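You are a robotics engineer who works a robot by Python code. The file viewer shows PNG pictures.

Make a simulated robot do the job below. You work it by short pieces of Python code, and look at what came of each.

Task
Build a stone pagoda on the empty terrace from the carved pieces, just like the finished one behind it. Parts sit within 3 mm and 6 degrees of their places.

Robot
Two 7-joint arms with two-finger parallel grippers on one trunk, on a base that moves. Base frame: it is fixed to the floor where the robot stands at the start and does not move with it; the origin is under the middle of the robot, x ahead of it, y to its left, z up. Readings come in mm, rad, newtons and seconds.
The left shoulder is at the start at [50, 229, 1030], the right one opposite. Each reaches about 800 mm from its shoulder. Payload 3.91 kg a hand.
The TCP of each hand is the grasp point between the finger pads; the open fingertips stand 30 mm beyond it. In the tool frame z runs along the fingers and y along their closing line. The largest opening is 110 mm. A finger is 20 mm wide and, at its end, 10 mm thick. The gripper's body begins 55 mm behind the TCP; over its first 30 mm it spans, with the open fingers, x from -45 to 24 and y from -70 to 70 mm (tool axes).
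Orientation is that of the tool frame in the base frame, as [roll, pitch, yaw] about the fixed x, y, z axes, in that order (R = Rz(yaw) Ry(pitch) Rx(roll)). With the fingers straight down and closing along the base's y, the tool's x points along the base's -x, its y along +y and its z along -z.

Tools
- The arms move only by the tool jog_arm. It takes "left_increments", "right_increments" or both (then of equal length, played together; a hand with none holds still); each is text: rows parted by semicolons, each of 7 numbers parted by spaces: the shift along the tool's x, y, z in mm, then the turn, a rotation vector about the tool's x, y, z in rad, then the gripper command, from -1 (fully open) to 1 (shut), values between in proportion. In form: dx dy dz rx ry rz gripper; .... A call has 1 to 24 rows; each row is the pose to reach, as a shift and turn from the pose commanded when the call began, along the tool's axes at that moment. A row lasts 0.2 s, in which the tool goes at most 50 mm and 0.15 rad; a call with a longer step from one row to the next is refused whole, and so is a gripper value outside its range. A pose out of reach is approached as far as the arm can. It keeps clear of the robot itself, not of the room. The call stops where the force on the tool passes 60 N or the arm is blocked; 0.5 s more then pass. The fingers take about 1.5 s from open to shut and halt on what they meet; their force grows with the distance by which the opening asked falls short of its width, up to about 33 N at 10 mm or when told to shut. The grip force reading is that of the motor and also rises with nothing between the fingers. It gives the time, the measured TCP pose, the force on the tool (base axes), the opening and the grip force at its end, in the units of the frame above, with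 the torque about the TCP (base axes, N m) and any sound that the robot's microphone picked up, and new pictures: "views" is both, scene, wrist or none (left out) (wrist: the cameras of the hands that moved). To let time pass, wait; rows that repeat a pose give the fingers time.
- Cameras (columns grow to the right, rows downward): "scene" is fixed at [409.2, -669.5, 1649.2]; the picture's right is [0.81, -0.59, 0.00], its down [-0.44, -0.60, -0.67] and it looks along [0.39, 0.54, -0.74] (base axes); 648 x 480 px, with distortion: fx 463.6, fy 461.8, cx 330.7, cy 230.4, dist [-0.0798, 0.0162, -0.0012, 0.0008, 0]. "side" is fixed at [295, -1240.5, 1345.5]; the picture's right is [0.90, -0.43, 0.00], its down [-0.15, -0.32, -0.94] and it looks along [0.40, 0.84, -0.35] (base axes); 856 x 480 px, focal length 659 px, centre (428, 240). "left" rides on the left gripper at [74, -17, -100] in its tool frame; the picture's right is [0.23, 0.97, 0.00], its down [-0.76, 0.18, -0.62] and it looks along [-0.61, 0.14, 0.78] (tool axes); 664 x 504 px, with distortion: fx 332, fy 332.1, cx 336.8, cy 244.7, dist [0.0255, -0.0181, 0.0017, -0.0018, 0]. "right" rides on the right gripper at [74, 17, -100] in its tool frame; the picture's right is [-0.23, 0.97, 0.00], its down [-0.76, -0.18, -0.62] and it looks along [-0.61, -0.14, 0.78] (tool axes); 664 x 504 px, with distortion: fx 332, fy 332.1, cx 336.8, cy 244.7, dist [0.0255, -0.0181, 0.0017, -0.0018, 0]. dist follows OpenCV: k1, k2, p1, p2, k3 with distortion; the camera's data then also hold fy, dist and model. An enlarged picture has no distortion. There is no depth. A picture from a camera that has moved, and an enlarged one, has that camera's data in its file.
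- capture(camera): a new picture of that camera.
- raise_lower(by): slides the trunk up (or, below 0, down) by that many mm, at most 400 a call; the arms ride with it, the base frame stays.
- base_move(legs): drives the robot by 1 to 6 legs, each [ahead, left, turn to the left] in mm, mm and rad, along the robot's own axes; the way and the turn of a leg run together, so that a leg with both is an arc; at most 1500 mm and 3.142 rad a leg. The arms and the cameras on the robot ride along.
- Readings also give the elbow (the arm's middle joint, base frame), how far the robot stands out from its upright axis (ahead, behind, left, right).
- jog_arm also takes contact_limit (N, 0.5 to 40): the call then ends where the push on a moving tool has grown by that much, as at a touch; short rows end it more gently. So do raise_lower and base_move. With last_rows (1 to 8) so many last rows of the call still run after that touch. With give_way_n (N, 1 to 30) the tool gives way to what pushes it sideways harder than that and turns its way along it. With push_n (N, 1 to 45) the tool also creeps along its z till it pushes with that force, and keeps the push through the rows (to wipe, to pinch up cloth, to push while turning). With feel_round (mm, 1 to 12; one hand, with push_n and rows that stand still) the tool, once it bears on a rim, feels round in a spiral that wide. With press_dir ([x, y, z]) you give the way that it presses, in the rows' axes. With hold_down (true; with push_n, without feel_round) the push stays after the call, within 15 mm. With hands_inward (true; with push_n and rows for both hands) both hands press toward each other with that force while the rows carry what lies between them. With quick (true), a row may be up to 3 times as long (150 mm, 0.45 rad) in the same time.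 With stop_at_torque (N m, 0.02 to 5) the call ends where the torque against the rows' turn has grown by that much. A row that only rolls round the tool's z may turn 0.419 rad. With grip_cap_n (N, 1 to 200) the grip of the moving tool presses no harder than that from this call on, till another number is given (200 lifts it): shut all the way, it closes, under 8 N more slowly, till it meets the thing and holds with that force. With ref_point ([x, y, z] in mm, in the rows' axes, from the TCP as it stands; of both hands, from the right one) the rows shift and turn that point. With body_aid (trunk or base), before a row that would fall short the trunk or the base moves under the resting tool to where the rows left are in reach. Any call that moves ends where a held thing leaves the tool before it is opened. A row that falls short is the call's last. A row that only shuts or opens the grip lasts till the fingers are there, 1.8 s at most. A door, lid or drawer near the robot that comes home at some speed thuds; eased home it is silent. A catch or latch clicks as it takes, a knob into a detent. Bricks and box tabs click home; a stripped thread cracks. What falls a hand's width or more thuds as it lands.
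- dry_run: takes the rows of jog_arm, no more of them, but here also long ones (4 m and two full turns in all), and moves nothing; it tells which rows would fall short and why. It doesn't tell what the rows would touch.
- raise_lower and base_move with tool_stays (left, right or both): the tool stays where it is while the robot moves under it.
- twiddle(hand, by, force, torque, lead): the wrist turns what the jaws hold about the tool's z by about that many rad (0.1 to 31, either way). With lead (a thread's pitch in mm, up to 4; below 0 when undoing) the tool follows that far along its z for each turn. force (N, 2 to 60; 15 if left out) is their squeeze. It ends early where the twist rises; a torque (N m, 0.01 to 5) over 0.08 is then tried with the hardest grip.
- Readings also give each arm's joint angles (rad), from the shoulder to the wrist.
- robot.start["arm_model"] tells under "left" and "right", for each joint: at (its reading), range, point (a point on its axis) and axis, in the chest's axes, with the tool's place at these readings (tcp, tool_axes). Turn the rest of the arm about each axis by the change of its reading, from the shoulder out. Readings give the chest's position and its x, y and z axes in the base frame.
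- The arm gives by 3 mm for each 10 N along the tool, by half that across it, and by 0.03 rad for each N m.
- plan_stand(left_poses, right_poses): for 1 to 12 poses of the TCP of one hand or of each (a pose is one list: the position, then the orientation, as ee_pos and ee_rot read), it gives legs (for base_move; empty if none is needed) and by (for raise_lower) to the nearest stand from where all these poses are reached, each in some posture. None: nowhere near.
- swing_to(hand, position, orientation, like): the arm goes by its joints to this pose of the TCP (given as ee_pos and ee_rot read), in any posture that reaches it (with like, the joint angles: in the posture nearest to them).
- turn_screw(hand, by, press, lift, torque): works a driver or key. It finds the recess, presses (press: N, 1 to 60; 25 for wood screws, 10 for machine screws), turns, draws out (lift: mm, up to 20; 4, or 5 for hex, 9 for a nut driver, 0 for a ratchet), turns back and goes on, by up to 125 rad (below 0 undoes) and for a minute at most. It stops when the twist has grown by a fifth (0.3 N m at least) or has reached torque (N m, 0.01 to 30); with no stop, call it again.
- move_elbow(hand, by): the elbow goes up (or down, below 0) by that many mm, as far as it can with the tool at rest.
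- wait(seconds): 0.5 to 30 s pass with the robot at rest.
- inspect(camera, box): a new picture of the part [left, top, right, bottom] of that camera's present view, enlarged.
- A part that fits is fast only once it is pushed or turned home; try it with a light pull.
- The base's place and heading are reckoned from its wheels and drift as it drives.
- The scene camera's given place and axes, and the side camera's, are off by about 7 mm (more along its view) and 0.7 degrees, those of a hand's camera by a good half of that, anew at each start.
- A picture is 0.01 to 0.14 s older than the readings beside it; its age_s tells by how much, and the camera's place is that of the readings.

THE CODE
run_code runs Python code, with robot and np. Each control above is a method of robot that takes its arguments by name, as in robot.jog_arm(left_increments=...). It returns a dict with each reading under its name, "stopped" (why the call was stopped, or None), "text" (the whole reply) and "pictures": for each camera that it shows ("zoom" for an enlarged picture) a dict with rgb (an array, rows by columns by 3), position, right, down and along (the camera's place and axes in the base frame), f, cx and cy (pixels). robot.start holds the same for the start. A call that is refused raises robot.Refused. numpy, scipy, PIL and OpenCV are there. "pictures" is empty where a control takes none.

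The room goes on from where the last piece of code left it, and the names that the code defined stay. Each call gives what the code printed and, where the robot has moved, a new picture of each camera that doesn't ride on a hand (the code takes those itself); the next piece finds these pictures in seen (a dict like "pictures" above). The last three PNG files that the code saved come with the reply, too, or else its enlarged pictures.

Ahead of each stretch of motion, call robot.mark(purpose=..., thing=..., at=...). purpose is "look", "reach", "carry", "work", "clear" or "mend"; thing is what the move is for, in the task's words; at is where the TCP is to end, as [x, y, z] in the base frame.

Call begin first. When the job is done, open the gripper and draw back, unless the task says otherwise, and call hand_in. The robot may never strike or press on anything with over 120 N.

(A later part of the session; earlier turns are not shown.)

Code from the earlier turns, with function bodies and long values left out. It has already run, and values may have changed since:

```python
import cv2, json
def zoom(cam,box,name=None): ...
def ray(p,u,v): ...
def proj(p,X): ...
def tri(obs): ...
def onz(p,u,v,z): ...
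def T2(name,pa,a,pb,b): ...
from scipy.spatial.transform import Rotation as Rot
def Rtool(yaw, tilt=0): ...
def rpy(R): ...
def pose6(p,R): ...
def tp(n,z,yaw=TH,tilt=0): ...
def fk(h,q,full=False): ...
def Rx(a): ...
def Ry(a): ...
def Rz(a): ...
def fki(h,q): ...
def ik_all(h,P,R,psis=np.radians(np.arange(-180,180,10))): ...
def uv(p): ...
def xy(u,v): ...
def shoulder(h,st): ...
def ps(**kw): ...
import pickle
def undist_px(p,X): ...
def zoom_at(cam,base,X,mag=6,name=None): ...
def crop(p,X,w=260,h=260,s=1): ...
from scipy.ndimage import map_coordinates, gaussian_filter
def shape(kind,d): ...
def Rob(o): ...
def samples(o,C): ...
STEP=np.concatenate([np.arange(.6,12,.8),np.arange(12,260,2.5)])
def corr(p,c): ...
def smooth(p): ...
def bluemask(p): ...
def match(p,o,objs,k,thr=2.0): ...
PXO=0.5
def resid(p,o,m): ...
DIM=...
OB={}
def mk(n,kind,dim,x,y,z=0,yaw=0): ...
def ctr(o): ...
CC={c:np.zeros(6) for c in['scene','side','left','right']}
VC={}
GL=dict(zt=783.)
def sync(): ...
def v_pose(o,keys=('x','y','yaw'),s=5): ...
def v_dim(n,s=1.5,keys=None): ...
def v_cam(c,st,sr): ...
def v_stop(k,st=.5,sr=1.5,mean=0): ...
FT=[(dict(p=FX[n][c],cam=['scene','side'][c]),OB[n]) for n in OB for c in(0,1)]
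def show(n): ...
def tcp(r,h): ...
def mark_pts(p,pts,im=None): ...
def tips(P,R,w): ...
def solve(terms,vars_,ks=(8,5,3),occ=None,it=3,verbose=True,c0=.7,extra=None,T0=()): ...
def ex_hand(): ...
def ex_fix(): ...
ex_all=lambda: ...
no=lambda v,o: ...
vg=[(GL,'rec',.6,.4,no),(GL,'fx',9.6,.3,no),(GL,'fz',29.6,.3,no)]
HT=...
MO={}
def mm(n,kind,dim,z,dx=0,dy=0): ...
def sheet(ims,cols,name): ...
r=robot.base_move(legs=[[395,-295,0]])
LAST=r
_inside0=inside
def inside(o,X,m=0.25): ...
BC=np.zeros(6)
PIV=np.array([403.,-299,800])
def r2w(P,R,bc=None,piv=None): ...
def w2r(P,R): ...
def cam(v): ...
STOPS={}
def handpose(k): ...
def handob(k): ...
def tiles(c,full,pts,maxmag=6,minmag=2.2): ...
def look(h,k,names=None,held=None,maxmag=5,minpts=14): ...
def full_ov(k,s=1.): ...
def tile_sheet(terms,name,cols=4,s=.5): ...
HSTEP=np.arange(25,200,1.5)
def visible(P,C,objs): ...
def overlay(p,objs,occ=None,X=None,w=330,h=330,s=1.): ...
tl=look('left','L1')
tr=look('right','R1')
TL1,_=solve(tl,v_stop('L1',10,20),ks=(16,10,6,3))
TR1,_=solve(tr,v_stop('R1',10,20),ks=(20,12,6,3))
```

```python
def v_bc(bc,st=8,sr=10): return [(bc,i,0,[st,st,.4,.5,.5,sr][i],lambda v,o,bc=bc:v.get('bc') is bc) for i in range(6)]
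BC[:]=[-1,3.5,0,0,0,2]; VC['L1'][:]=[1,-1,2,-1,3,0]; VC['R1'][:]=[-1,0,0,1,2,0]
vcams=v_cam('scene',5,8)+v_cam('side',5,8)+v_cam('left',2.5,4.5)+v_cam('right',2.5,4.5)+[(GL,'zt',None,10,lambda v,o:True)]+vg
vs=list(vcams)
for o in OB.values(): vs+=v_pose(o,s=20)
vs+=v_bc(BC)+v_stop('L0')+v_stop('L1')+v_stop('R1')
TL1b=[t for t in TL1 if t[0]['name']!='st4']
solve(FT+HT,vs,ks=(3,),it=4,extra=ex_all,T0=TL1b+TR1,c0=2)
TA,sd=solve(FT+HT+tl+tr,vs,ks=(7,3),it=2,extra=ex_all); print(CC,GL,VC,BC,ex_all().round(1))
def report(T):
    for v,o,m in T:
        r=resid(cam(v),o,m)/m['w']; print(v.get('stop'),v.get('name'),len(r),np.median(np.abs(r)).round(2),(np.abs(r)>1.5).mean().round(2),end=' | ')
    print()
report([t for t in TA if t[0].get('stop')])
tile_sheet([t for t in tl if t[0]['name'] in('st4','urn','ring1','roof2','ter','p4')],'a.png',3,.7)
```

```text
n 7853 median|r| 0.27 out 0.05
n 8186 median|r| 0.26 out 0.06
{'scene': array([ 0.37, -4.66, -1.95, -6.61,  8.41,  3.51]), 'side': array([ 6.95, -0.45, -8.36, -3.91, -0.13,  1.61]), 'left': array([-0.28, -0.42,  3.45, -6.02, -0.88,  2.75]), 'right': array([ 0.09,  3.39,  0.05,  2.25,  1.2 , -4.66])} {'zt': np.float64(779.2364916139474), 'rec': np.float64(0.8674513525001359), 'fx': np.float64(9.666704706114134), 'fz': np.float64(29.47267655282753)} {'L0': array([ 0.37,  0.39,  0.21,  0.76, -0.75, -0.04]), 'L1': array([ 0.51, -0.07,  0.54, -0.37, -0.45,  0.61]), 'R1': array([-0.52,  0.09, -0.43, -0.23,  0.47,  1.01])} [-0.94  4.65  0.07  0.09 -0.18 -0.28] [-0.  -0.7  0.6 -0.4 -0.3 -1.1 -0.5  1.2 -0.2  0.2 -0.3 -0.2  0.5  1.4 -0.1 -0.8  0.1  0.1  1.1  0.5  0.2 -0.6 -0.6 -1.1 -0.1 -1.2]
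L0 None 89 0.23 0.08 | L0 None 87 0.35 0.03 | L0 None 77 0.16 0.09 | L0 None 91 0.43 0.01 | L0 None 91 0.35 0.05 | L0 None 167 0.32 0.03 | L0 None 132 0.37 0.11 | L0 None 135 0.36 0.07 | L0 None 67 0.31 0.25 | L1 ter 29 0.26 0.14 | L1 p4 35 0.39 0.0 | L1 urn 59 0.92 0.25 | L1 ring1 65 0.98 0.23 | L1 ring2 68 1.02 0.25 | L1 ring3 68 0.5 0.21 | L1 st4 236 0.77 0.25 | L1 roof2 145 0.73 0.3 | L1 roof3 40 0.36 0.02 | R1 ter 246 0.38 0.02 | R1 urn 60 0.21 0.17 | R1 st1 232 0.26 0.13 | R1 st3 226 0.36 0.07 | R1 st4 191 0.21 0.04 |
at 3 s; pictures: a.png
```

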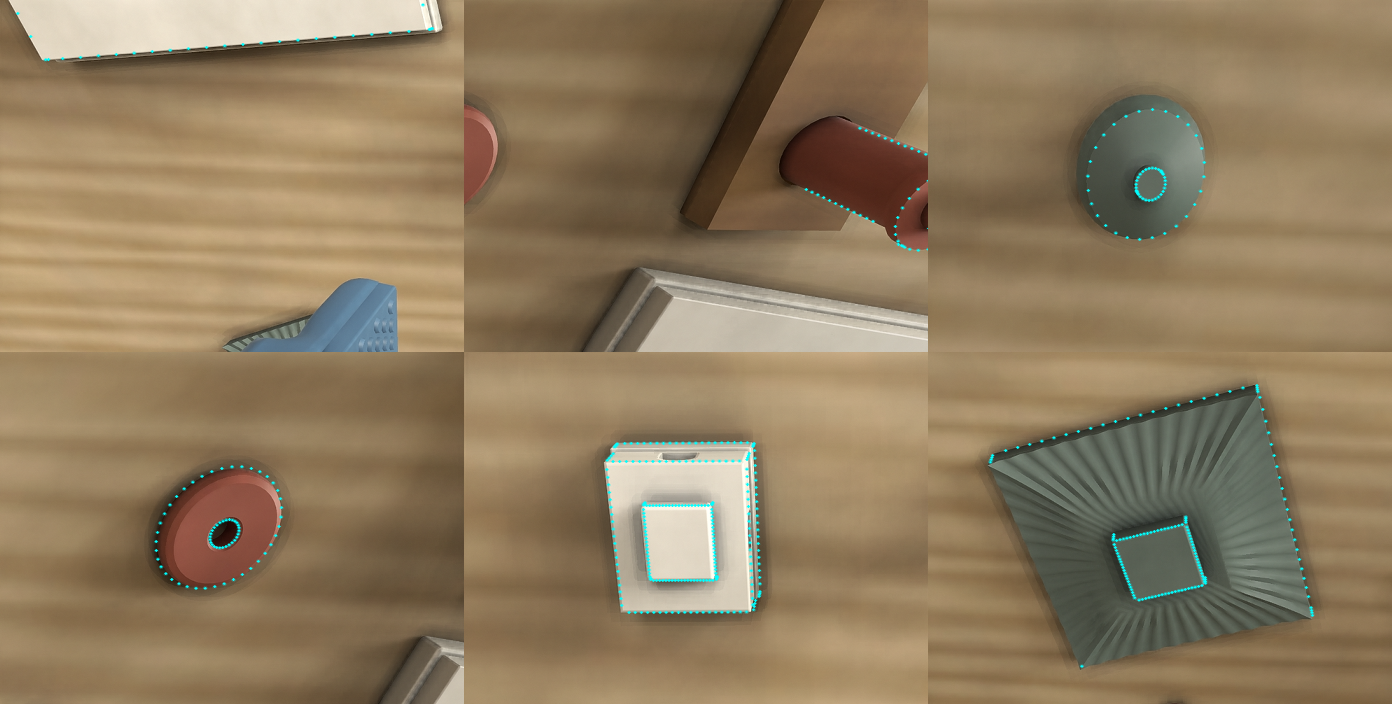

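```python
def cur(h): return r2w(*tcp(LAST,h))
def yaw_of(R): return np.arctan2(-R[0,1],R[1,1])
def gcmd(w): return float(np.clip(1-w/55.,-1,1))
GR={'left':-1.,'right':-1.}
def dense(wps,rad):
    wps=[np.array(w,float) for w in wps]; pts=[wps[0]]
    for i in range(1,len(wps)-1):
        a,b,c=wps[i-1],wps[i],wps[i+1]; la,lc=np.linalg.norm(b-a),np.linalg.norm(c-b); r_=rad[i-1] if hasattr(rad,'__len__') else rad
        ra,rc=(r_ if hasattr(r_,'__len__') else (r_,r_))
        ra=min(ra,la*(.9 if i==1 else .5)); rc=min(rc,lc*(.9 if i==len(wps)-2 else .5))
        p0=b+(a-b)*ra/la; p2=b+(c-b)*rc/lc
        pts+= [(1-t)**2*p0+2*t*(1-t)*b+t*t*p2 for t in np.linspace(0,1,25)]
    pts.append(wps[-1]); pts=np.array(pts); s=np.r_[0,np.cumsum(np.linalg.norm(np.diff(pts,axis=0),axis=1)+1e-9)]
    return pts,s
def sstep(x): x=np.clip(x,0,1); return .5*x+.5*x*x*(3-2*x)
def path(h,wps,R1,grip=None,rad=60,start=None,dyaw=None,rot=(0,0),gw=(0.,.6),vmax=42,n=None,acc=13):
    """world path from the present pose through wps; turning between rot[0] mm after the start and rot[1] mm before the end"""
    P0_,R0=start or cur(h); pts,s=dense([P0_]+list(wps),rad); L=s[-1]
    dy=(yaw_of(R1)-yaw_of(R0)+np.pi)%(2*np.pi)-np.pi
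    if dyaw is not None: dy+=2*np.pi*np.round((dyaw-dy)/(2*np.pi))
    rest=Rot.from_matrix((Rz(dy)@R0).T@R1).as_rotvec(); ang=np.hypot(dy,np.linalg.norm(rest))
    ss=np.linspace(0,L,600); fr=sstep((ss-rot[0])/max(L-rot[0]-rot[1],1e-6))
    vl=np.minimum(vmax,.135/(np.abs(np.gradient(fr,ss))*ang+1e-9))
    v=np.minimum(vl,np.minimum(np.sqrt(2*acc*ss+1),np.sqrt(2*acc*.8*(L-ss)+1)))
    t=np.r_[0,np.cumsum(np.diff(ss)*2/(v[1:]+v[:-1]))]; N=n or max(int(np.ceil(t[-1])),2)
    si=np.interp(np.arange(1,N+1)/N*t[-1],t,ss); g0=GR[h]; g1=g0 if grip is None else grip; out=[]
    for x in si:
        f=np.interp(x,ss,fr); P=np.array([np.interp(x,s,pts[:,i]) for i in range(3)])
        out.append((P,Rz(dy*f)@R0@Rot.from_rotvec(rest*f).as_matrix(),g0+(g1-g0)*np.clip((x/L-gw[0])/(gw[1]-gw[0]),0,1)))
    return dict(h=h,start=(P0_,R0),rows=out)
def rowtext(pl,rows=None,start=None):
    P0_,R0=start or pl['start']
    return '; '.join(' '.join('%.2f'%x for x in R0.T@(P-P0_))+' '+' '.join('%.5f'%x for x in Rot.from_matrix(R0.T@R).as_rotvec())+' %.3f'%g for P,R,g in (rows or pl['rows']))
def boxpts(lo,hi,st=8):
    g=np.stack(np.meshgrid(*[np.linspace(a,b,max(2,int((b-a)/st)+1)) for a,b in zip(lo,hi)],indexing='ij'),-1).reshape(-1,3)
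    return g[(np.isclose(g,lo)|np.isclose(g,hi)).any(1)]
def handpts(h,w):
    s=-1 if h=='left' else 1; F=[]
    for sg in(1,-1):
        F+=[boxpts([-10,w/2,8],[10,w/2+10,30],5)*[1,sg,1],boxpts([-13,w/2,-55],[13,w/2+19,8])*[1,sg,1]]
    return np.vstack(F),np.vstack([boxpts([-45,-70,-150],[24,70,-55],10),boxpts([55,s*17-22,-135],[100,s*17+22,-85],10)])
from scipy.spatial import cKDTree
def objpts(o,st=4):
    out=[]
    for s in shape(o['kind'],DIM[o['dim']])[1]:
        if s[0]=='box':
            for z in np.linspace(s[2],s[4],max(2,int((s[4]-s[2])/3)+1)):
                a=np.interp(z,[s[2],s[4]],[s[1],s[3]]); t=np.linspace(-a,a,int(2*a/st)+2); X,Y=np.meshgrid(t,t); m=(np.maximum(abs(X),abs(Y))>a-1e-6)|(z in(s[2],s[4]))
                out.append(np.stack([X[m],Y[m],z+0*X[m]],1))
        else:
            pr=np.array(s[1]); a=np.arange(20)*np.pi/10
            for z in np.linspace(pr[0,1],pr[-1,1],max(3,int((pr[-1,1]-pr[0,1])/3))): r_=np.interp(z,pr[:,1],pr[:,0]); out.append(np.stack([r_*np.cos(a),r_*np.sin(a),z+0*a],1))
    return np.vstack(out)@Rob(o).T+[o['x'],o['y'],o['z']]
RACK=boxpts([-165,-23,0],[165,23,16],5)@Rz(np.radians(12.65)).T+[758,195.5,779.2]
HELD={'left':None,'right':None}; INH={}
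def clear(pl,skip=(),tail=0):
    h=pl['h']; hd=HELD[h]; trees={n:cKDTree(objpts(o)) for n,o in OB.items() if n not in skip and n not in HELD.values()}
    trees['model']=cKDTree(np.vstack([objpts(o,6) for o in MO.values()])); trees['rack']=cKDTree(RACK); best={}
    if hd: hp=objpts(dict(OB[hd],x=INH[hd][0][0],y=INH[hd][0][1],z=INH[hd][0][2],R=INH[hd][1]),8)
    rows=pl['rows']; mid=[((a[0]+b[0])/2,b[1],b[2]) for a,b in zip(rows[:-1],rows[1:])]
    for i,(P,R,g) in [(i,r) for i,r in enumerate(rows)]+[(i+.5,r) for i,r in enumerate(mid)]:
        w=LAST[h+'_gripper_width'] if hd else (1-g)*55
        for part,X in list(zip(('fing','body'),handpts(h,w)))+([('held',hp)] if hd else []):
            X=X@R.T+P; c=[(t.query(X,distance_upper_bound=60)[0].min(),n) for n,t in trees.items()]+[(X[:,2].min()-GL['zt'],'table')]
            for d,n in c:
                if d<45 and d<best.get((part,n),(99,))[0]: best[part,n]=(round(float(d),1),i)
    print(h,len(rows),'rows; near:',{f'{a}-{b}':v for (a,b),v in sorted(best.items(),key=lambda t:t[1])})
def dry(*pls):
    r=robot.dry_run(**{pl['h']+'_increments':rowtext(pl) for pl in pls}); print(r['text']); return r
def run(*pls,brief=True,**kw):
    global LAST
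    N=len(pls[0]['rows']); cuts=[0,N] if N<=24 else [0,N//2,N]; st={pl['h']:pl['start'] for pl in pls}
    for a,b in zip(cuts[:-1],cuts[1:]):
        r=robot.jog_arm(**{pl['h']+'_increments':rowtext(pl,pl['rows'][a:b],st[pl['h']]) for pl in pls},**kw); LAST=r
        for pl in pls: st[pl['h']]=pl['rows'][b-1][:2]; GR[pl['h']]=pl['rows'][b-1][2]
        if r['stopped']: break
    for pl in pls:
        h=pl['h']; P,R=cur(h); Pt,Rt,_=pl['rows'][-1]
        print(h,'t',r['t'],'stop',r['stopped'],'at',P,'err',P-Pt,'mrad',1000*Rot.from_matrix(R@Rt.T).as_rotvec(),'F',r[h+'_contact_force'],'w',r[h+'_gripper_width'],'grip',r[h+'_finger_force'],'q',r[h+'_joint angles'],'elbow',r[h+'_elbow'],'chest z',r['chest position'][2])
    extra_=[l for l in r['text'].split('\n') if not l.startswith(('t:','left_','right_','trunk','robot x','stands','chest'))]
    if extra_: print(extra_)
    return r
rad_=np.radians
def oxy(n): return np.array([OB[n]['x'],OB[n]['y']])
zt=GL['zt']
tgt=np.r_[oxy('urn'),zt+46+12+30]
plL=path('left',[np.r_[oxy('urn'),zt+170],tgt],Rtool(rad_(16.8)),grip=gcmd(60),rad=80,rot=(0,20))
plR=path('right',[[940,-640,1005]],Rtool(rad_(-30)),grip=gcmd(84))
n=max(len(plL['rows']),len(plR['rows']))
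plL=path('left',[np.r_[oxy('urn'),zt+170],tgt],Rtool(rad_(16.8)),grip=gcmd(60),rad=80,rot=(0,20),n=n); plR=path('right',[[940,-640,1005]],Rtool(rad_(-30)),grip=gcmd(84),n=n)
clear(plL);clear(plR);dry(plL,plR)
```

```text
left 12 rows; near: {'fing-urn': (26.1, 11)}
right 12 rows; near: {}
every row is in reach
at 3 s; pictures: scene, side
```

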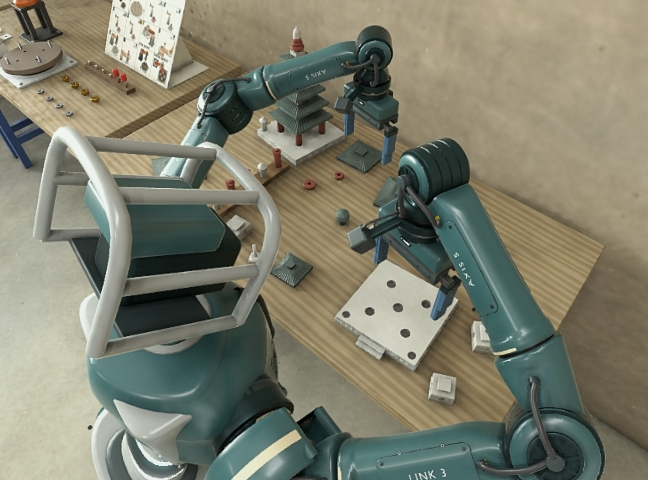

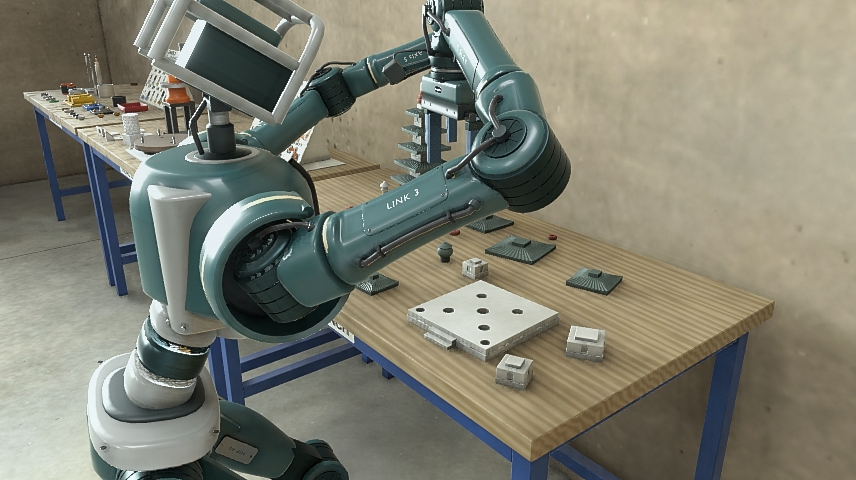

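```python
robot.mark(purpose='reach',thing='urn',at=[float(x) for x in tgt])
run(plL,plR)
t2=look('left','L2'); tr2=look('right','R2'); print([v['name'] for v,o in t2],[v['name'] for v,o in tr2])
sheet([full_ov('L2'),full_ov('R2')],2,'a.png')
tile_sheet(t2+tr2,'b.png',3,.6)
```

```text
left t 6.1 stop None at [915.12 -46.2  867.19] err [-0.57 -1.11 -0.05] mrad [-0.19 -1.3  -3.91] F [-0.1, -0.5, -0.4] w 59.6 grip 0.1 q [1.792, 0.789, -1.812, 1.55, -1.414, 1.492, -2.117] elbow [679.7, 135.1, 1075.8] chest z 1031.1
right t 6.1 stop None at [ 940.83 -641.22 1002.14] err [ 0.83 -1.22 -2.86] mrad [0.34 5.45 1.73] F [0.0, 0.4, -1.4] w 83.5 grip 0.1 q [2.068, 0.789, -1.888, 1.19, -1.264, 1.745, -2.244] elbow [662.0, -733.2, 1135.5] chest z 1031.1
["left joints allow a turn about the tool's z of: [0.873, -5.236]", "right joints allow a turn about the tool's z of: [5.411, -0.698]"]
['urn', 'ring1', 'st4'] []
at 6 s; pictures: scene, side, a.png, b.png
```

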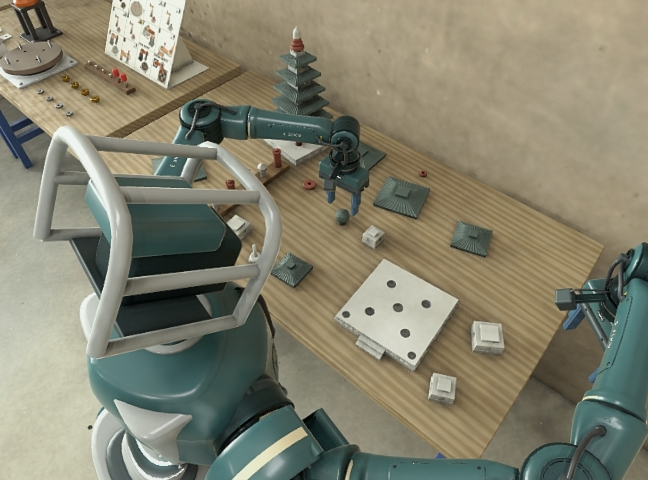

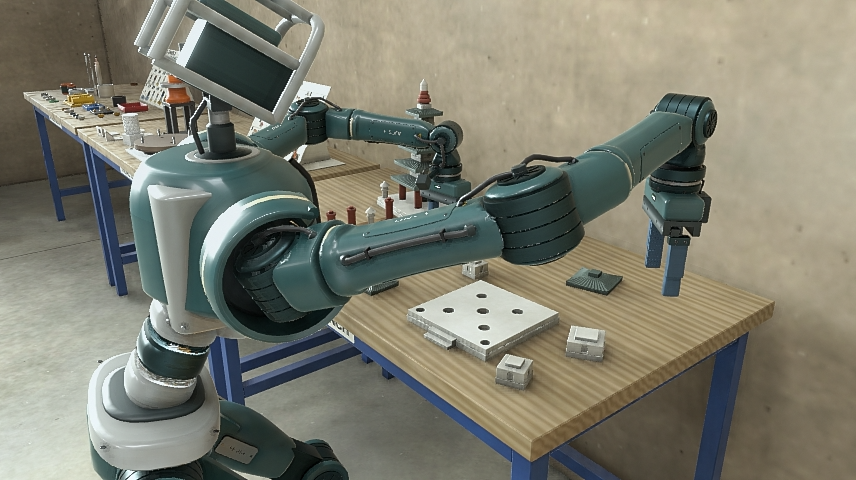

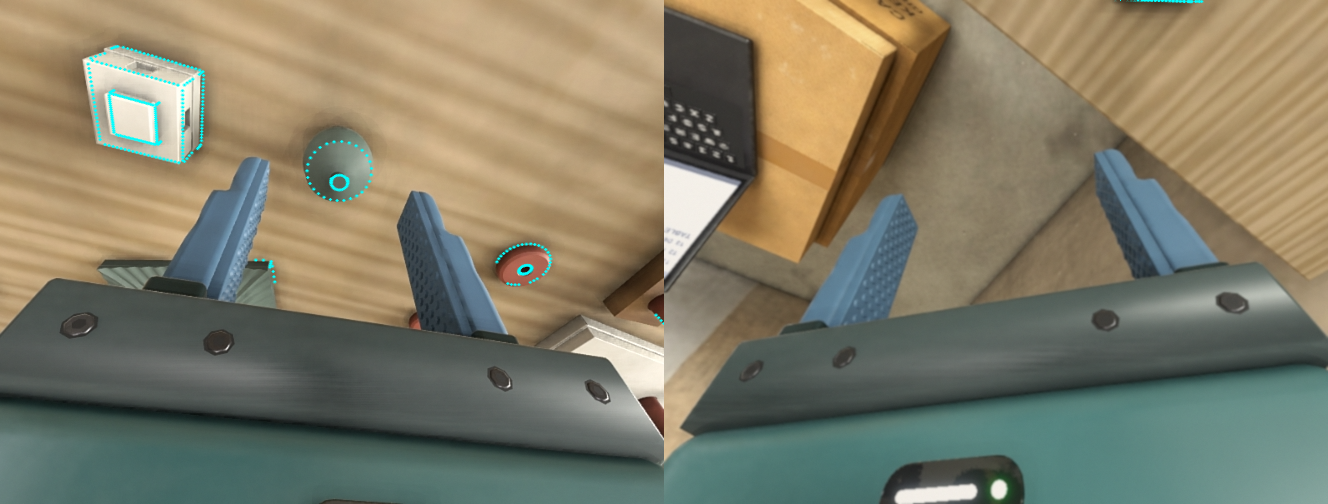

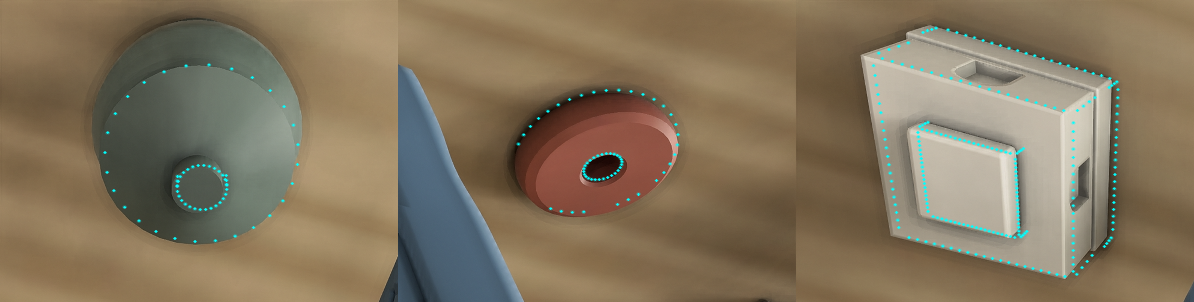

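```python
_shape0=shape
def shape(kind,d):
    E,S=_shape0(kind,d)
    if kind=='ring':
        E=[('circ',d['rh'],d['H']-1,0,0),('tor',d['r'],d['H']/2,d['H']/2),('circ',d['rt'],d['H'],0,0),('circ',d['rh']+1,d['H'],0,0)]
        S=[('rev',[(d['rt'],0),(d['r']-.8,d['H']*.3),(d['r']-.8,d['H']*.7),(d['rt'],d['H'])])]
    if kind=='urn':
        E=E+[('tor',d['rb'],d['zb'],8.),('circ',d['r'],0.8,0,0)]
        S=[('rev',[(d['r'],0),(d['r'],12),(16.4,20),(17.2,26),(14,32),(14,d['z2'])]),S[1]]
    return E,S
for n in('ring1','ring2','ring3'): DIM[n].update(rt=DIM[n]['r']-3.3,H=10.,rh=4.7)
DIM['urn'].update(rb=18.,zb=25.)
def coarse(v,o,R=30):
    """image shift that lines the model's edges up best"""
    p=cam(v); C=p['position']; P,Tn,I=samples(o,C); ok=visible(P,C,v['occ']); P,Tn=P[ok],Tn[ok]
    a=proj(p,P); t=proj(p,P+.3*Tn)-a; t/=np.linalg.norm(t,axis=1)[:,None]; n=np.stack([-t[:,1],t[:,0]],1); H,W=p['rgb'].shape[:2]
    ok=(a[:,0]>3)&(a[:,0]<W-4)&(a[:,1]>3)&(a[:,1]<H-4); a,n=a[ok],n[ok]
    G=gaussian_filter(smooth(p),(1,1,0)); gy,gx=np.gradient(G,axis=(0,1)); d=np.arange(-R,R+1,2); best=(-1,0,0)
    for dx in d:
        x=np.clip((a[:,0]+dx).astype(int),0,W-1)[None,:]; y=np.clip((a[None,:,1]+d[:,None]).astype(int),0,H-1)
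        sc=np.sqrt(np.minimum(np.linalg.norm(gx[y,x]*n[None,:,0,None]+gy[y,x]*n[None,:,1,None],axis=-1),8)).mean(1)*(1-.15*(dx**2+d**2)/R**2)
        if sc.max()>best[0]: best=(sc.max(),dx,d[sc.argmax()])
    return np.array(best[1:]),a.mean(0)
def grab(terms,R=30,keep=False):
    out=[]
    for o in {id(o):o for v,o in terms}.values():
        ts=[t for t in terms if t[1] is o]; old=dict(o); o.pop('dz',None)
        ds=[]
        for v,_ in ts:
            sh,c=coarse(v,o,R); p=cam(v); z=ctr(o)[2]; ds.append(onz(p,*(c+sh),z)-onz(p,*c,z))
        d=np.median(ds,0); o['x']+=d[0]; o['y']+=d[1]
        try:
            T,_=solve(ts,v_pose(o,('x','y','yaw'),3)+v_pose(o,('z',),1),ks=(9,5,3),it=2,verbose=False); out+=T
            print(ts[0][0]['name'],np.array([o['x']-old['x'],o['y']-old['y'],o['z']-old['z'],np.degrees(o['yaw']-old['yaw'])]),end='; ')
        except ValueError: pass
        if not keep: o.clear(); o.update(old)
    print(); return out
T2_=grab(t2); TH_=grab([(dict(v,name=o['dim'],occ=list(OB.values())),o) for v,o in HT]+[])+grab(tl)+grab(tr)
vs+=v_stop('L2',.6,2)
vd=[]
for n in DIM: vd+=v_dim(n,.7)
TA,sd=solve(FT,vs+vd,ks=(3,),it=5,extra=ex_all,T0=TH_+T2_,c0=1.5); print(CC,GL,VC,BC,ex_all().round(1))
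report([t for t in TA if t[0].get('stop')])
for n,d in DIM.items(): print(n,{k:round(float(x),2) for k,x in d.items()})
tile_sheet(t2,'b.png',2,1)
```

```text
urn [-0.09 -0.97  1.79  0.  ]; ring1 [ 0.25 -0.78  1.48  0.  ]; st4 [-0.15 -1.12  1.86  0.16]; 
roofA [ 0.09  0.03 -0.07  0.05]; pil [-0.25 -0.01  0.34  0.  ]; lan [-0.12  0.03  0.21  0.  ]; pil [-0.45  0.05  0.37  0.  ]; pil [-0.4   0.03  0.26  0.  ]; st2 [ 0.42 -0.17 -0.72  0.05]; mast [ 0.37 -0.37 -0.43  0.24]; roof5 [ 0.41 -0.43 -0.72  0.07]; fin [ 0.25 -0.06  0.14  0.  ]; 
ter [ 0.37 -1.12 -0.2   0.04]; p4 [-0.03 -0.07  0.08  0.  ]; urn [ 0.06 -0.28  0.32  0.  ]; ring1 [ 0.17  0.02 -0.01  0.  ]; ring2 [ 0.27 -0.06  0.17  0.  ]; ring3 [0.69 0.26 0.05 0.  ]; st4 [-0.14 -0.39  1.07 -0.02]; roof2 [-0.   -0.49  0.37  0.04]; roof3 [-0.05 -0.21  0.14  0.06]; 
ter [-0.08 -0.05  0.33 -0.02]; urn [-0.08 -0.06  0.1   0.  ]; st1 [-0.    0.04 -0.01 -0.08]; st3 [-0.13  0.06  0.39 -0.07]; st4 [ 0.04  0.01 -0.05 -0.01]; 
n 8971 median|r| 0.25 out 0.05
{'scene': array([-1.09, -4.59,  0.39, -6.5 ,  8.68,  3.83]), 'side': array([ 5.06, -1.02, -4.53, -3.83,  0.24,  1.69]), 'left': array([-0.14, -0.53,  3.78, -6.17, -1.89,  3.  ]), 'right': array([ 0.04,  3.23,  0.38,  1.71,  1.5 , -4.27])} {'zt': np.float64(780.486764600728), 'rec': np.float64(0.7585502773265225), 'fx': np.float64(9.65102032946898), 'fz': np.float64(29.527248264554274)} {'L0': array([ 0.35,  0.21,  0.32,  0.14, -0.34, -0.29]), 'L1': array([ 0.24, -0.32,  0.55, -0.41, -0.91,  0.26]), 'R1': array([-0.3 ,  0.23, -0.38, -0.05,  0.34,  0.87]), 'L2': array([ 0.07,  0.16, -0.5 ,  0.72,  0.24,  0.16]), 'R2': array([0., 0., 0., 0., 0., 0.])} [-2.52  5.48 -0.11  0.07 -0.07 -0.24] [-0.1 -0.5  0.7 -0.2 -0.2 -1.1 -0.3  1.2 -0.3  0.2 -0.3 -0.2  0.5  1.3 -0.1 -0.9  0.3  0.2  1.2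  0.6 -0.1 -0.3 -0.4 -1.2 -0.1 -0.7]
L0 roofA 90 0.19 0.08 | L0 pil 88 0.39 0.01 | L0 lan 77 0.14 0.08 | L0 pil 91 0.47 0.02 | L0 pil 91 0.41 0.03 | L0 st2 168 0.23 0.03 | L0 mast 132 0.21 0.11 | L0 roof5 135 0.35 0.04 | L0 fin 68 0.25 0.13 | L1 ter 29 0.08 0.03 | L1 p4 35 0.27 0.0 | L1 urn 94 0.37 0.06 | L1 ring1 90 0.29 0.12 | L1 ring2 94 0.39 0.1 | L1 ring3 90 0.58 0.12 | L1 st4 236 0.41 0.19 | L1 roof2 145 0.22 0.04 | L1 roof3 40 0.26 0.02 | R1 ter 246 0.26 0.02 | R1 urn 96 0.28 0.2 | R1 st1 232 0.26 0.12 | R1 st3 226 0.31 0.08 | R1 st4 192 0.35 0.04 | L2 urn 89 0.26 0.1 | L2 ring1 81 0.26 0.09 | L2 st4 233 0.36 0.12 | 
ter {'a': 95.98, 'h': 21.59, 'p': 43.99, 'rp': 10.37, 'rl': 8.37, 'l': 79.98, 'rc': 11.33}
pil {'r': 9.75, 'rc': 11.94, 'H': 63.75, 'rt': 5.72, 'ht': 6.15}
lan {'r': 8.05, 'r1': 10.93, 'z1': 34.98, 'r2': 13.08, 'z2': 44.05, 'r3': 1.96, 'H': 56.95}
urn {'r': 11.04, 'r2': 15.93, 'z2': 35.84, 'r3': 3.98, 'H': 45.85, 'rb': 17.93, 'zb': 24.86}
mast {'a': 14.97, 'h': 9.51, 'r1': 14.52, 'z1': 11.81, 'r': 4.01, 'H': 55.82}
fin {'r': 9.51, 'r3': 0.2, 'H': 29.61}
ring1 {'r': 18.63, 'rh': 4.33, 'H': 10.17, 'rt': 15.44}
ring2 {'r': 15.03, 'rh': 4.22, 'H': 10.15, 'rt': 11.94}
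ring3 {'r': 11.65, 'rh': 4.02, 'H': 10.0, 'rt': 8.48}
st1 {'a': 28.5, 'b': 29.34, 'h': 27.7, 't': 18.41, 'H': 33.91}
st2 {'a': 25.42, 'b': 26.09, 'h': 27.57, 't': 15.28, 'H': 34.07}
st3 {'a': 22.15, 'b': 22.99, 'h': 27.6, 't': 12.4, 'H': 33.9}
st4 {'a': 18.96, 'b': 19.77, 'h': 27.67, 't': 9.39, 'H': 34.12}
roofA {'a': 67.95, 't': 19.24, 'H': 26.99}
roof2 {'a': 59.78, 't': 16.77, 'H': 26.11}
roof3 {'a': 51.8, 't': 13.86, 'H': 26.29}
roof4 {'a': 43.9, 't': 10.8, 'H': 25.95}
roof5 {'a': 35.86, 't': 7.79, 'H': 25.93}
at 6 s; pictures: b.png
```

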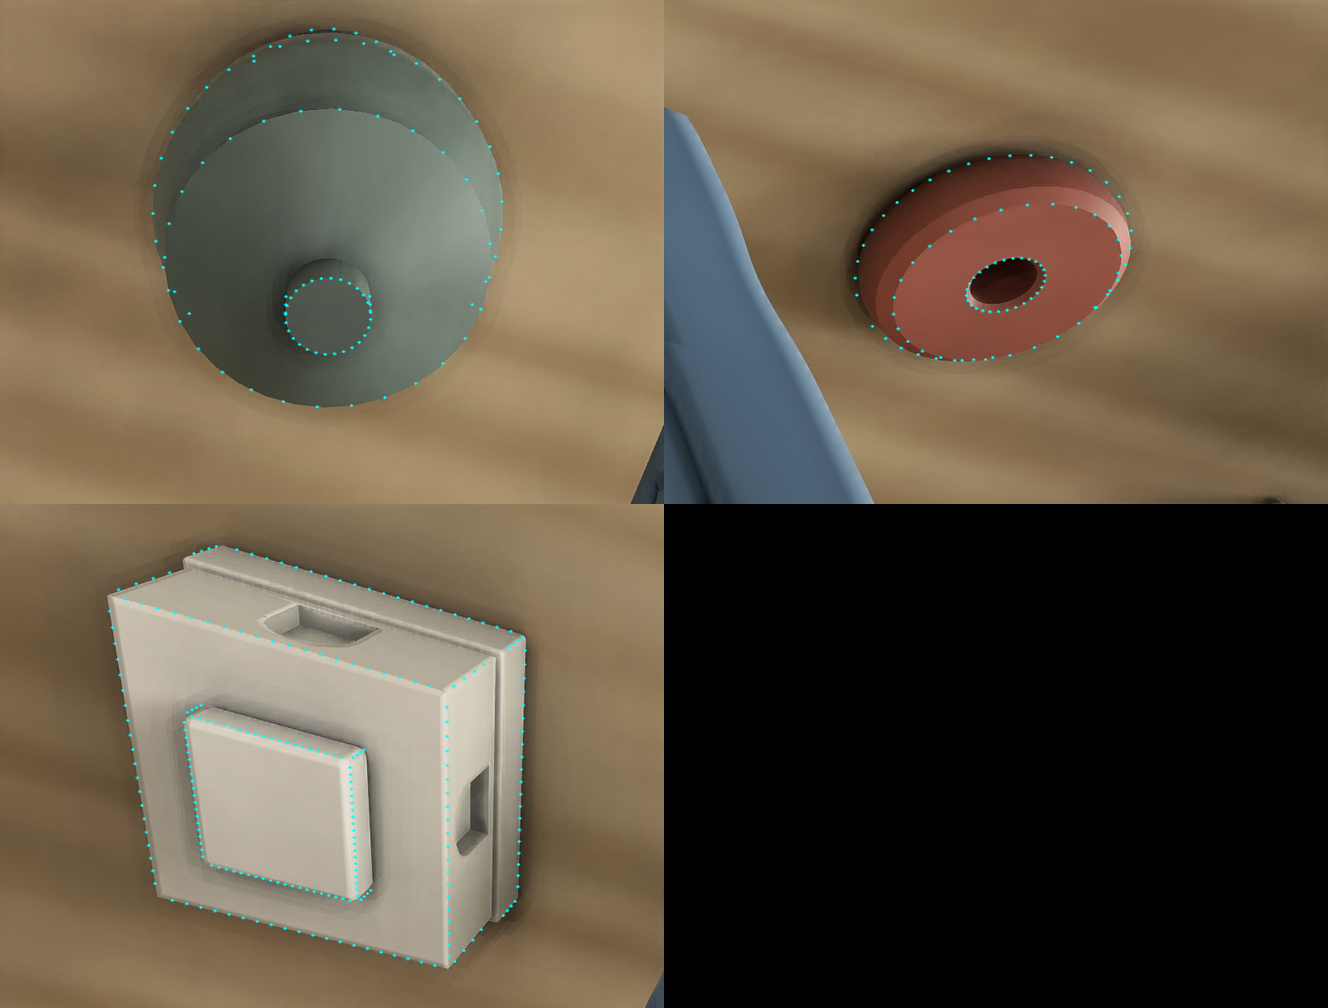

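```python
zt=GL['zt']; HIST=TH_+T2_
def shut(pl,g=1.):
    P,R,_=pl['rows'][-1]; pl['rows'].append((P,R,g)); return pl
tgt=np.r_[oxy('urn'),zt+17+30]; print(tgt,handpose('L2')[0])
pl=shut(path('left',[tgt],Rtool(rad_(16.8)),start=handpose('L2'))); 
robot.mark(purpose='reach',thing='urn',at=[float(x) for x in tgt])
r=run(pl)
t3=look('left','L3'); print([v['name'] for v,o in t3])
T3=grab(t3)
sheet([full_ov('L3')],1,'a.png'); tile_sheet(t3,'b.png',2,1)
```

```text
[914.02 -45.05 827.49] [913.6  -45.19 866.44]
left t 7.9 stop None at [913.14 -44.45 828.34] err [-0.88  0.6   0.85] mrad [-2.12 -1.78  4.13] F [0.9, 0.4, -0.4] w 34.0 grip 33.4 q [1.721, 0.789, -1.831, 1.553, -1.459, 1.421, -2.101] elbow [683.8, 133.8, 1061.7] chest z 1031.1
["left joints allow a turn about the tool's z of: [0.873, -5.061]"]
['urn', 'ring1', 'st4']
urn [ 1.05  1.13 -1.18  0.  ]; ring1 [ 0.96  0.38 -0.86  0.  ]; st4 [ 1.02  1.07 -1.15  0.05];
at 8 s; pictures: scene, side, a.png, b.png
```

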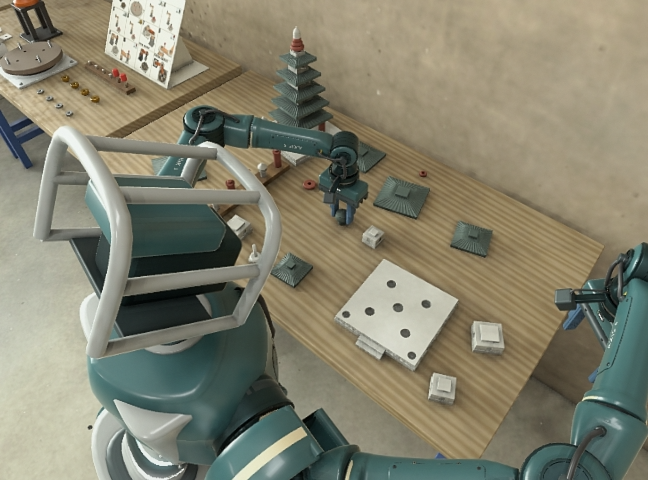

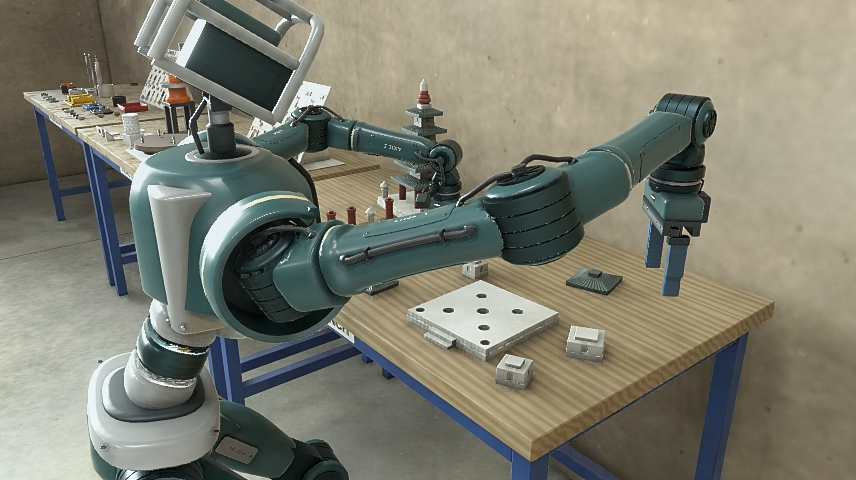

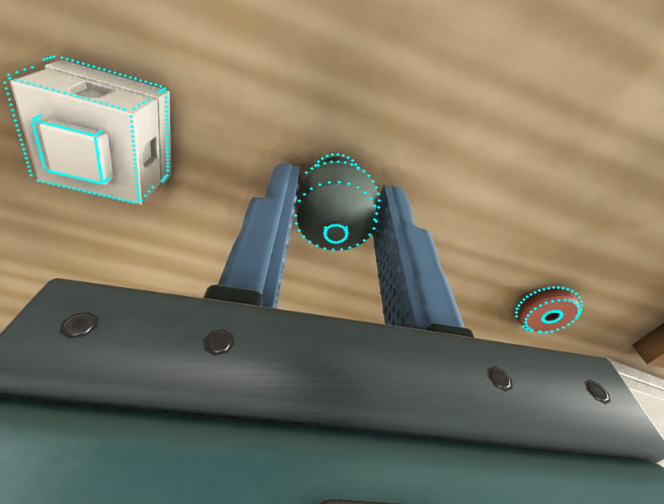

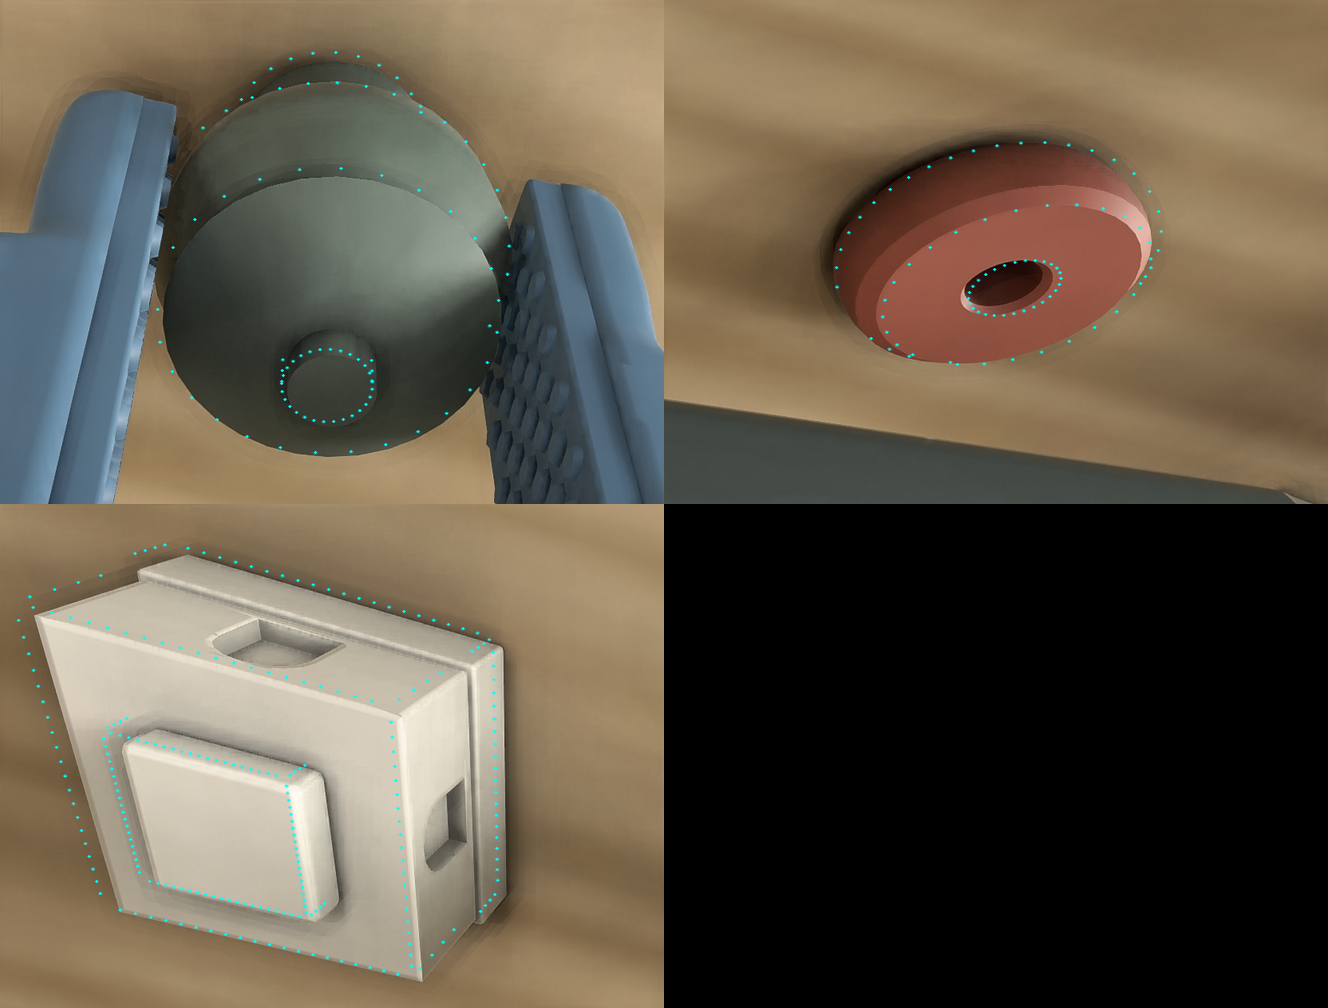

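```python
for k in['L1','L2','L3']:
    s=STOPS[k]; print(k,s['P']+s['R']@[74,-17,-100],s['full']['position'],[v['p']['position'] for v,o in s['terms']][:3])
q2=[1.792,0.789,-1.812,1.55,-1.414,1.492,-2.117]; q3=LAST['left_joint angles']
for q in(robot.start['left_joint angles'],q2,q3):
    P,R,*_=fki('left',q); print(P,1000*Rot.from_matrix(R@Rtool(yaw_of(R)).T).as_rotvec(),np.degrees(yaw_of(R)))
print(LAST['text'])
print(STOPS['L2']['P'],STOPS['L3']['P'])
for k,T in(('L2',T2_),('L3',T3)):
    solve([],v_stop(k,3,5),ks=(3,),T0=T,it=5); P,R=handpose(k); print(k,VC[k],P,1000*Rot.from_matrix(R@Rtool(rad_(16.8)).T).as_rotvec())
```

```text
L1 [ 861.54 -116.43 1173.96] [ 860.6 -117.  1174.4] [array([ 860.6, -117. , 1174.4]), array([ 860.6, -117. , 1174.4]), array([ 860.6, -117. , 1174.4])]
L2 [849.82 -88.1  966.94] [849.6 -88.8 968.4] [array([849.6, -88.8, 968.4]), array([849.6, -88.8, 968.4]), array([849.6, -88.8, 968.4])]
L3 [849.67 -87.53 928.37] [850.8 -87.8 927.3] [array([850.8, -87.8, 927.3]), array([850.8, -87.8, 927.3]), array([850.8, -87.8, 927.3])]
[532.25 198.49  44.21] [ 0.63 -1.18 -0.  ] -0.03262252577553156
[ 512.77  249.08 -164.18] [ 0.38 -0.46 -0.  ] 16.532181976150788
[ 512.23  249.15 -203.15] [-1.2   1.96 -0.  ] 17.129584565613683
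t: 7.9
left_ee_pos: [915.6, -49.8, 828.4]
left_ee_rot: [-3.139, 0.001, -2.844]
left_contact_force: [0.9, 0.4, -0.4]
left_wrist_torque: [-0.02, -0.03, 0.01]
left_gripper_width: 34.0
left_finger_force: 33.4
left_joint angles: [1.721, 0.789, -1.831, 1.553, -1.459, 1.421, -2.101]
left_elbow: [683.8, 133.8, 1061.7]
right_ee_pos: [942.0, -645.9, 1001.9]
right_ee_rot: [-3.139, -0.005, 2.62]
right_contact_force: [0.3, 0.3, 0.0]
right_wrist_torque: [0.05, 0.0, -0.03]
right_gripper_width: 83.5
right_finger_force: 0.1
right_joint angles: [2.07, 0.791, -1.888, 1.192, -1.264, 1.744, -2.244]
right_elbow: [662.1, -737.3, 1136.6]
left joints allow a turn about the tool's z of: [0.873, -5.061]
trunk travel left (down, up): [-250.0, 253.0]
robot x, y, heading: [406.2, -296.2, -0.002]
stands out: [586.0, 295.0, 504.0, 502.0]
chest position: [403.6, -300.2, 1031.1]
chest axes: [[1.0, 0.001, 0.0], [-0.001, 1.0, 0.0], [0.0, 0.0, 1.0]]
[916.  -50.7 867. ] [915.6 -49.8 828.4]
n 403 median|r| 0.23 out 0.07
L2 [ 0.07  0.14 -0.51  0.85  0.18  0.14] [913.6  -45.21 866.43] [ 0.64 -1.02 -3.73]
n 388 median|r| 0.31 out 0.05
L3 [-1.06 -1.14  1.23  0.82  0.89  0.87] [912.08 -45.59 829.56] [-1.3  -0.89  5.  ]
at 8 s; pictures: none, as the robot has not moved
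```

```python
def camtool(h):
    s=-1 if h=='left' else 1; pos=np.array([74,17.*s,-100]); al=np.array([0,0,-5.])-pos; al/=np.linalg.norm(al)
    rt=np.array([-17.*s,74,0]); rt/=np.linalg.norm(rt); return pos,np.stack([rt,np.cross(al,rt),al],1)
def tcp_from_pic(h,p):
    pos,Rc=camtool(h); R=np.stack([p['right'],p['down'],p['along']],1); u_,_,vt=np.linalg.svd(R); R=u_@vt@Rc.T; return p['position']-R@pos,R
for k,s in STOPS.items():
    P,R=tcp_from_pic(s['h'],s['full']); print(k,P-s['P'],1000*Rot.from_matrix(s['R'].T@R).as_rotvec())
    s['P2'],s['R2']=s['P'],s['R']; s['P'],s['R']=P,R
    for v,o in s['terms']: v['piv']=P
    s['fullv']['piv']=P
_look0=look
def look(h,k,names=None,held=None,maxmag=5,minpts=14):
    global LAST
    full=robot.capture(camera=h)['pictures'][h]; P,R=tcp_from_pic(h,full); P2,R2=tcp(LAST,h); VC[k]=np.zeros(6)
    STOPS[k]=s=dict(h=h,P=P,R=R,P2=P2,R2=R2,w=LAST[h+'_gripper_width'],bc=BC,bpiv=PIV,full=full,terms=[])
    base=dict(cam=h,stop=k,piv=P,bc=BC,bpiv=PIV); s['fullv']=dict(base,p=full); pf=cam(s['fullv'])
    if held: place_held(k,held)
    occ=list(OB.values())+[handob(k)]; s['occ']=occ
    for n in names or OB:
        X,_,_=samples(OB[n],pf['position']); d=X-pf['position']; X=X[(d@pf['along'])/np.linalg.norm(d,axis=1)>.6]
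        if not len(X): continue
        q=proj(pf,X); ok=(q[:,0]>5)&(q[:,0]<659)&(q[:,1]>5)&(q[:,1]<499)
        if ok.sum()<minpts: continue
        ok[ok]=visible(X[ok],pf['position'],occ)
        if ok.sum()<minpts: continue
        for p in tiles(h,full,q[ok],maxmag): s['terms'].append((dict(base,p=p,occ=occ,name=n),OB[n]))
    return s['terms']
def setpose(o,P,R):
    o['x'],o['y'],o['z']=P; o.pop('dz',None); o.pop('R',None); o['yaw']=np.arctan2(R[1,0],R[0,0])
    rv=Rot.from_matrix(R@Rz(o['yaw']).T).as_rotvec(); o['rx'],o['ry']=rv[:2]; o['yaw']+=rv[2]
def opose(n): o=OB[n]; return np.array([o['x'],o['y'],o['z']]),Rob(o)
def place_held(k,n):
    P,R=handpose(k); setpose(OB[n],P+R@INH[n][0],R@INH[n][1])
def set_inh(k,n):
    P,R=handpose(k); p,Q=opose(n); INH[n]=(R.T@(p-P),R.T@Q)
    t=INH[n][1][:,2]; print(n,'in hand',INH[n][0],'lean mrad',1000*t[:2],'yaw',round(np.degrees((np.arctan2(INH[n][1][1,0],-INH[n][1][0,0])+np.pi/4)%(np.pi/2)-np.pi/4),2))
def freeze(T):
    """keep matches for later calibration, with a copy of each thing that is going to move"""
    return T
solve([],v_stop('L3',.8,1.5)+v_pose(OB['urn'],s=1),ks=(3,),T0=T3,it=5); print(VC['L3'],handpose('L3')[0]); set_inh('L3','urn')
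HIST+=T3; vs+=v_stop('L3',.7,1.5)
# the calibration keeps the old urn; the moving one is a copy
def take(h,n): OB[n]=dict(OB[n]); OB[n].pop('dz',None); HELD[h]=n; OLD.append(OB0c[n])
OB0c=dict(OB); OLD=[]
def sync():
    for o in list(OB.values())+OLD:
        if 'dz' in o: o['z']=GL['zt']+o['dz']
take('left','urn')
def terpt(x,y,z): o=OB['ter']; return np.array([o['x'],o['y'],o['z']])+Rz(o['yaw'])@[x,y,z]
def hand_for(n,P,yawtool,objyaw=None):
    """hand pose that puts the held part upright with its bottom centre at P"""
    p,Q=INH[n]; R=Rtool(yawtool); up=R@Q[:,2]; ax=np.cross(up,[0,0,1.]); s=np.linalg.norm(ax)
    R=Rot.from_rotvec(ax/max(s,1e-9)*np.arcsin(min(s,1))).as_matrix()@R
    if objyaw is not None:
        M=R@Q; d=(objyaw-np.arctan2(M[1,0],M[0,0])+np.pi/4)%(np.pi/2)-np.pi/4; R=Rz(d)@R
    return P-R@p,R
Pt,Rt=hand_for('urn',terpt(0,0,22+5),rad_(16.8)); S=handpose('L3')
pl=path('left',[S[0]+[0,0,70],np.r_[Pt[:2],S[0][2]+70],Pt],Rt,start=S,rad=[(45,70),(90,28)]); clear(pl)
robot.mark(purpose='carry',thing='urn',at=[float(x) for x in Pt-[0,0,15]])
r=run(pl,views='wrist')
p=r['pictures']['left']; P,R=tcp_from_pic('left',p); P2,R2=tcp(r,'left'); print('nominal check',P-P2,1000*Rot.from_matrix(R2.T@R).as_rotvec())
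t4=look('left','L4',held='urn'); print([v['name'] for v,o in t4]); T4=grab(t4)
sheet([full_ov('L4')],1,'a.png'); tile_sheet(t4,'b.png',3,.66)
```

```text
L1 [-1.18 -0.29  0.31] [ 0.34  1.6  -4.27]
R1 [-0.89 -0.27  0.86] [-1.63  2.45  1.99]
L2 [-0.52 -0.53  1.33] [ 0.54  1.66 -4.11]
R2 [-2.11  0.12  1.54] [-1.27  1.58  5.01]
L3 [ 0.68  0.07 -1.24] [-0.8   2.44 -5.05]
n 388 median|r| 0.29 out 0.05
[-1.11 -1.04  1.28  0.18  0.57  0.4 ] [912.71 -45.42 828.38]
urn in hand [-1.48  0.15 47.89] lean mrad [ 1.86 -1.4 ] yaw -17.35
left 13 rows; near: {'held-ter': (5.5, 12), 'held-table': (6.6, 0), 'fing-ter': (23.3, 12), 'fing-table': (24.5, 0), 'held-st4': (42.9, 4), 'fing-st4': (44.2, 0)}
left t 10.9 stop None at [ 844.56 -327.53  852.91] err [-0.77  0.86 -2.47] mrad [ 2.81 -2.23 -1.87] F [1.0, 0.3, 0.0] w 34.0 grip 32.7 q [1.763, 0.131, -1.77, 1.501, -1.367, 1.415, -1.517] elbow [760.6, -48.5, 1084.4] chest z 1030.6
["left joints allow a turn about the tool's z of: [1.396, -5.061]"]
nominal check [ 0.04 -0.48 -0.09] [-0.23  1.12 -2.94]
['ter', 'ter', 'ter', 'ter', 'urn', 'st1']
ter [-0.23  0.7  -0.75  0.  ]; urn [ 0.03  0.02 -0.01  0.  ]; st1 [-1.97  1.31  0.77 -0.51];
at 11 s; pictures: scene, side, a.png, b.png
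```

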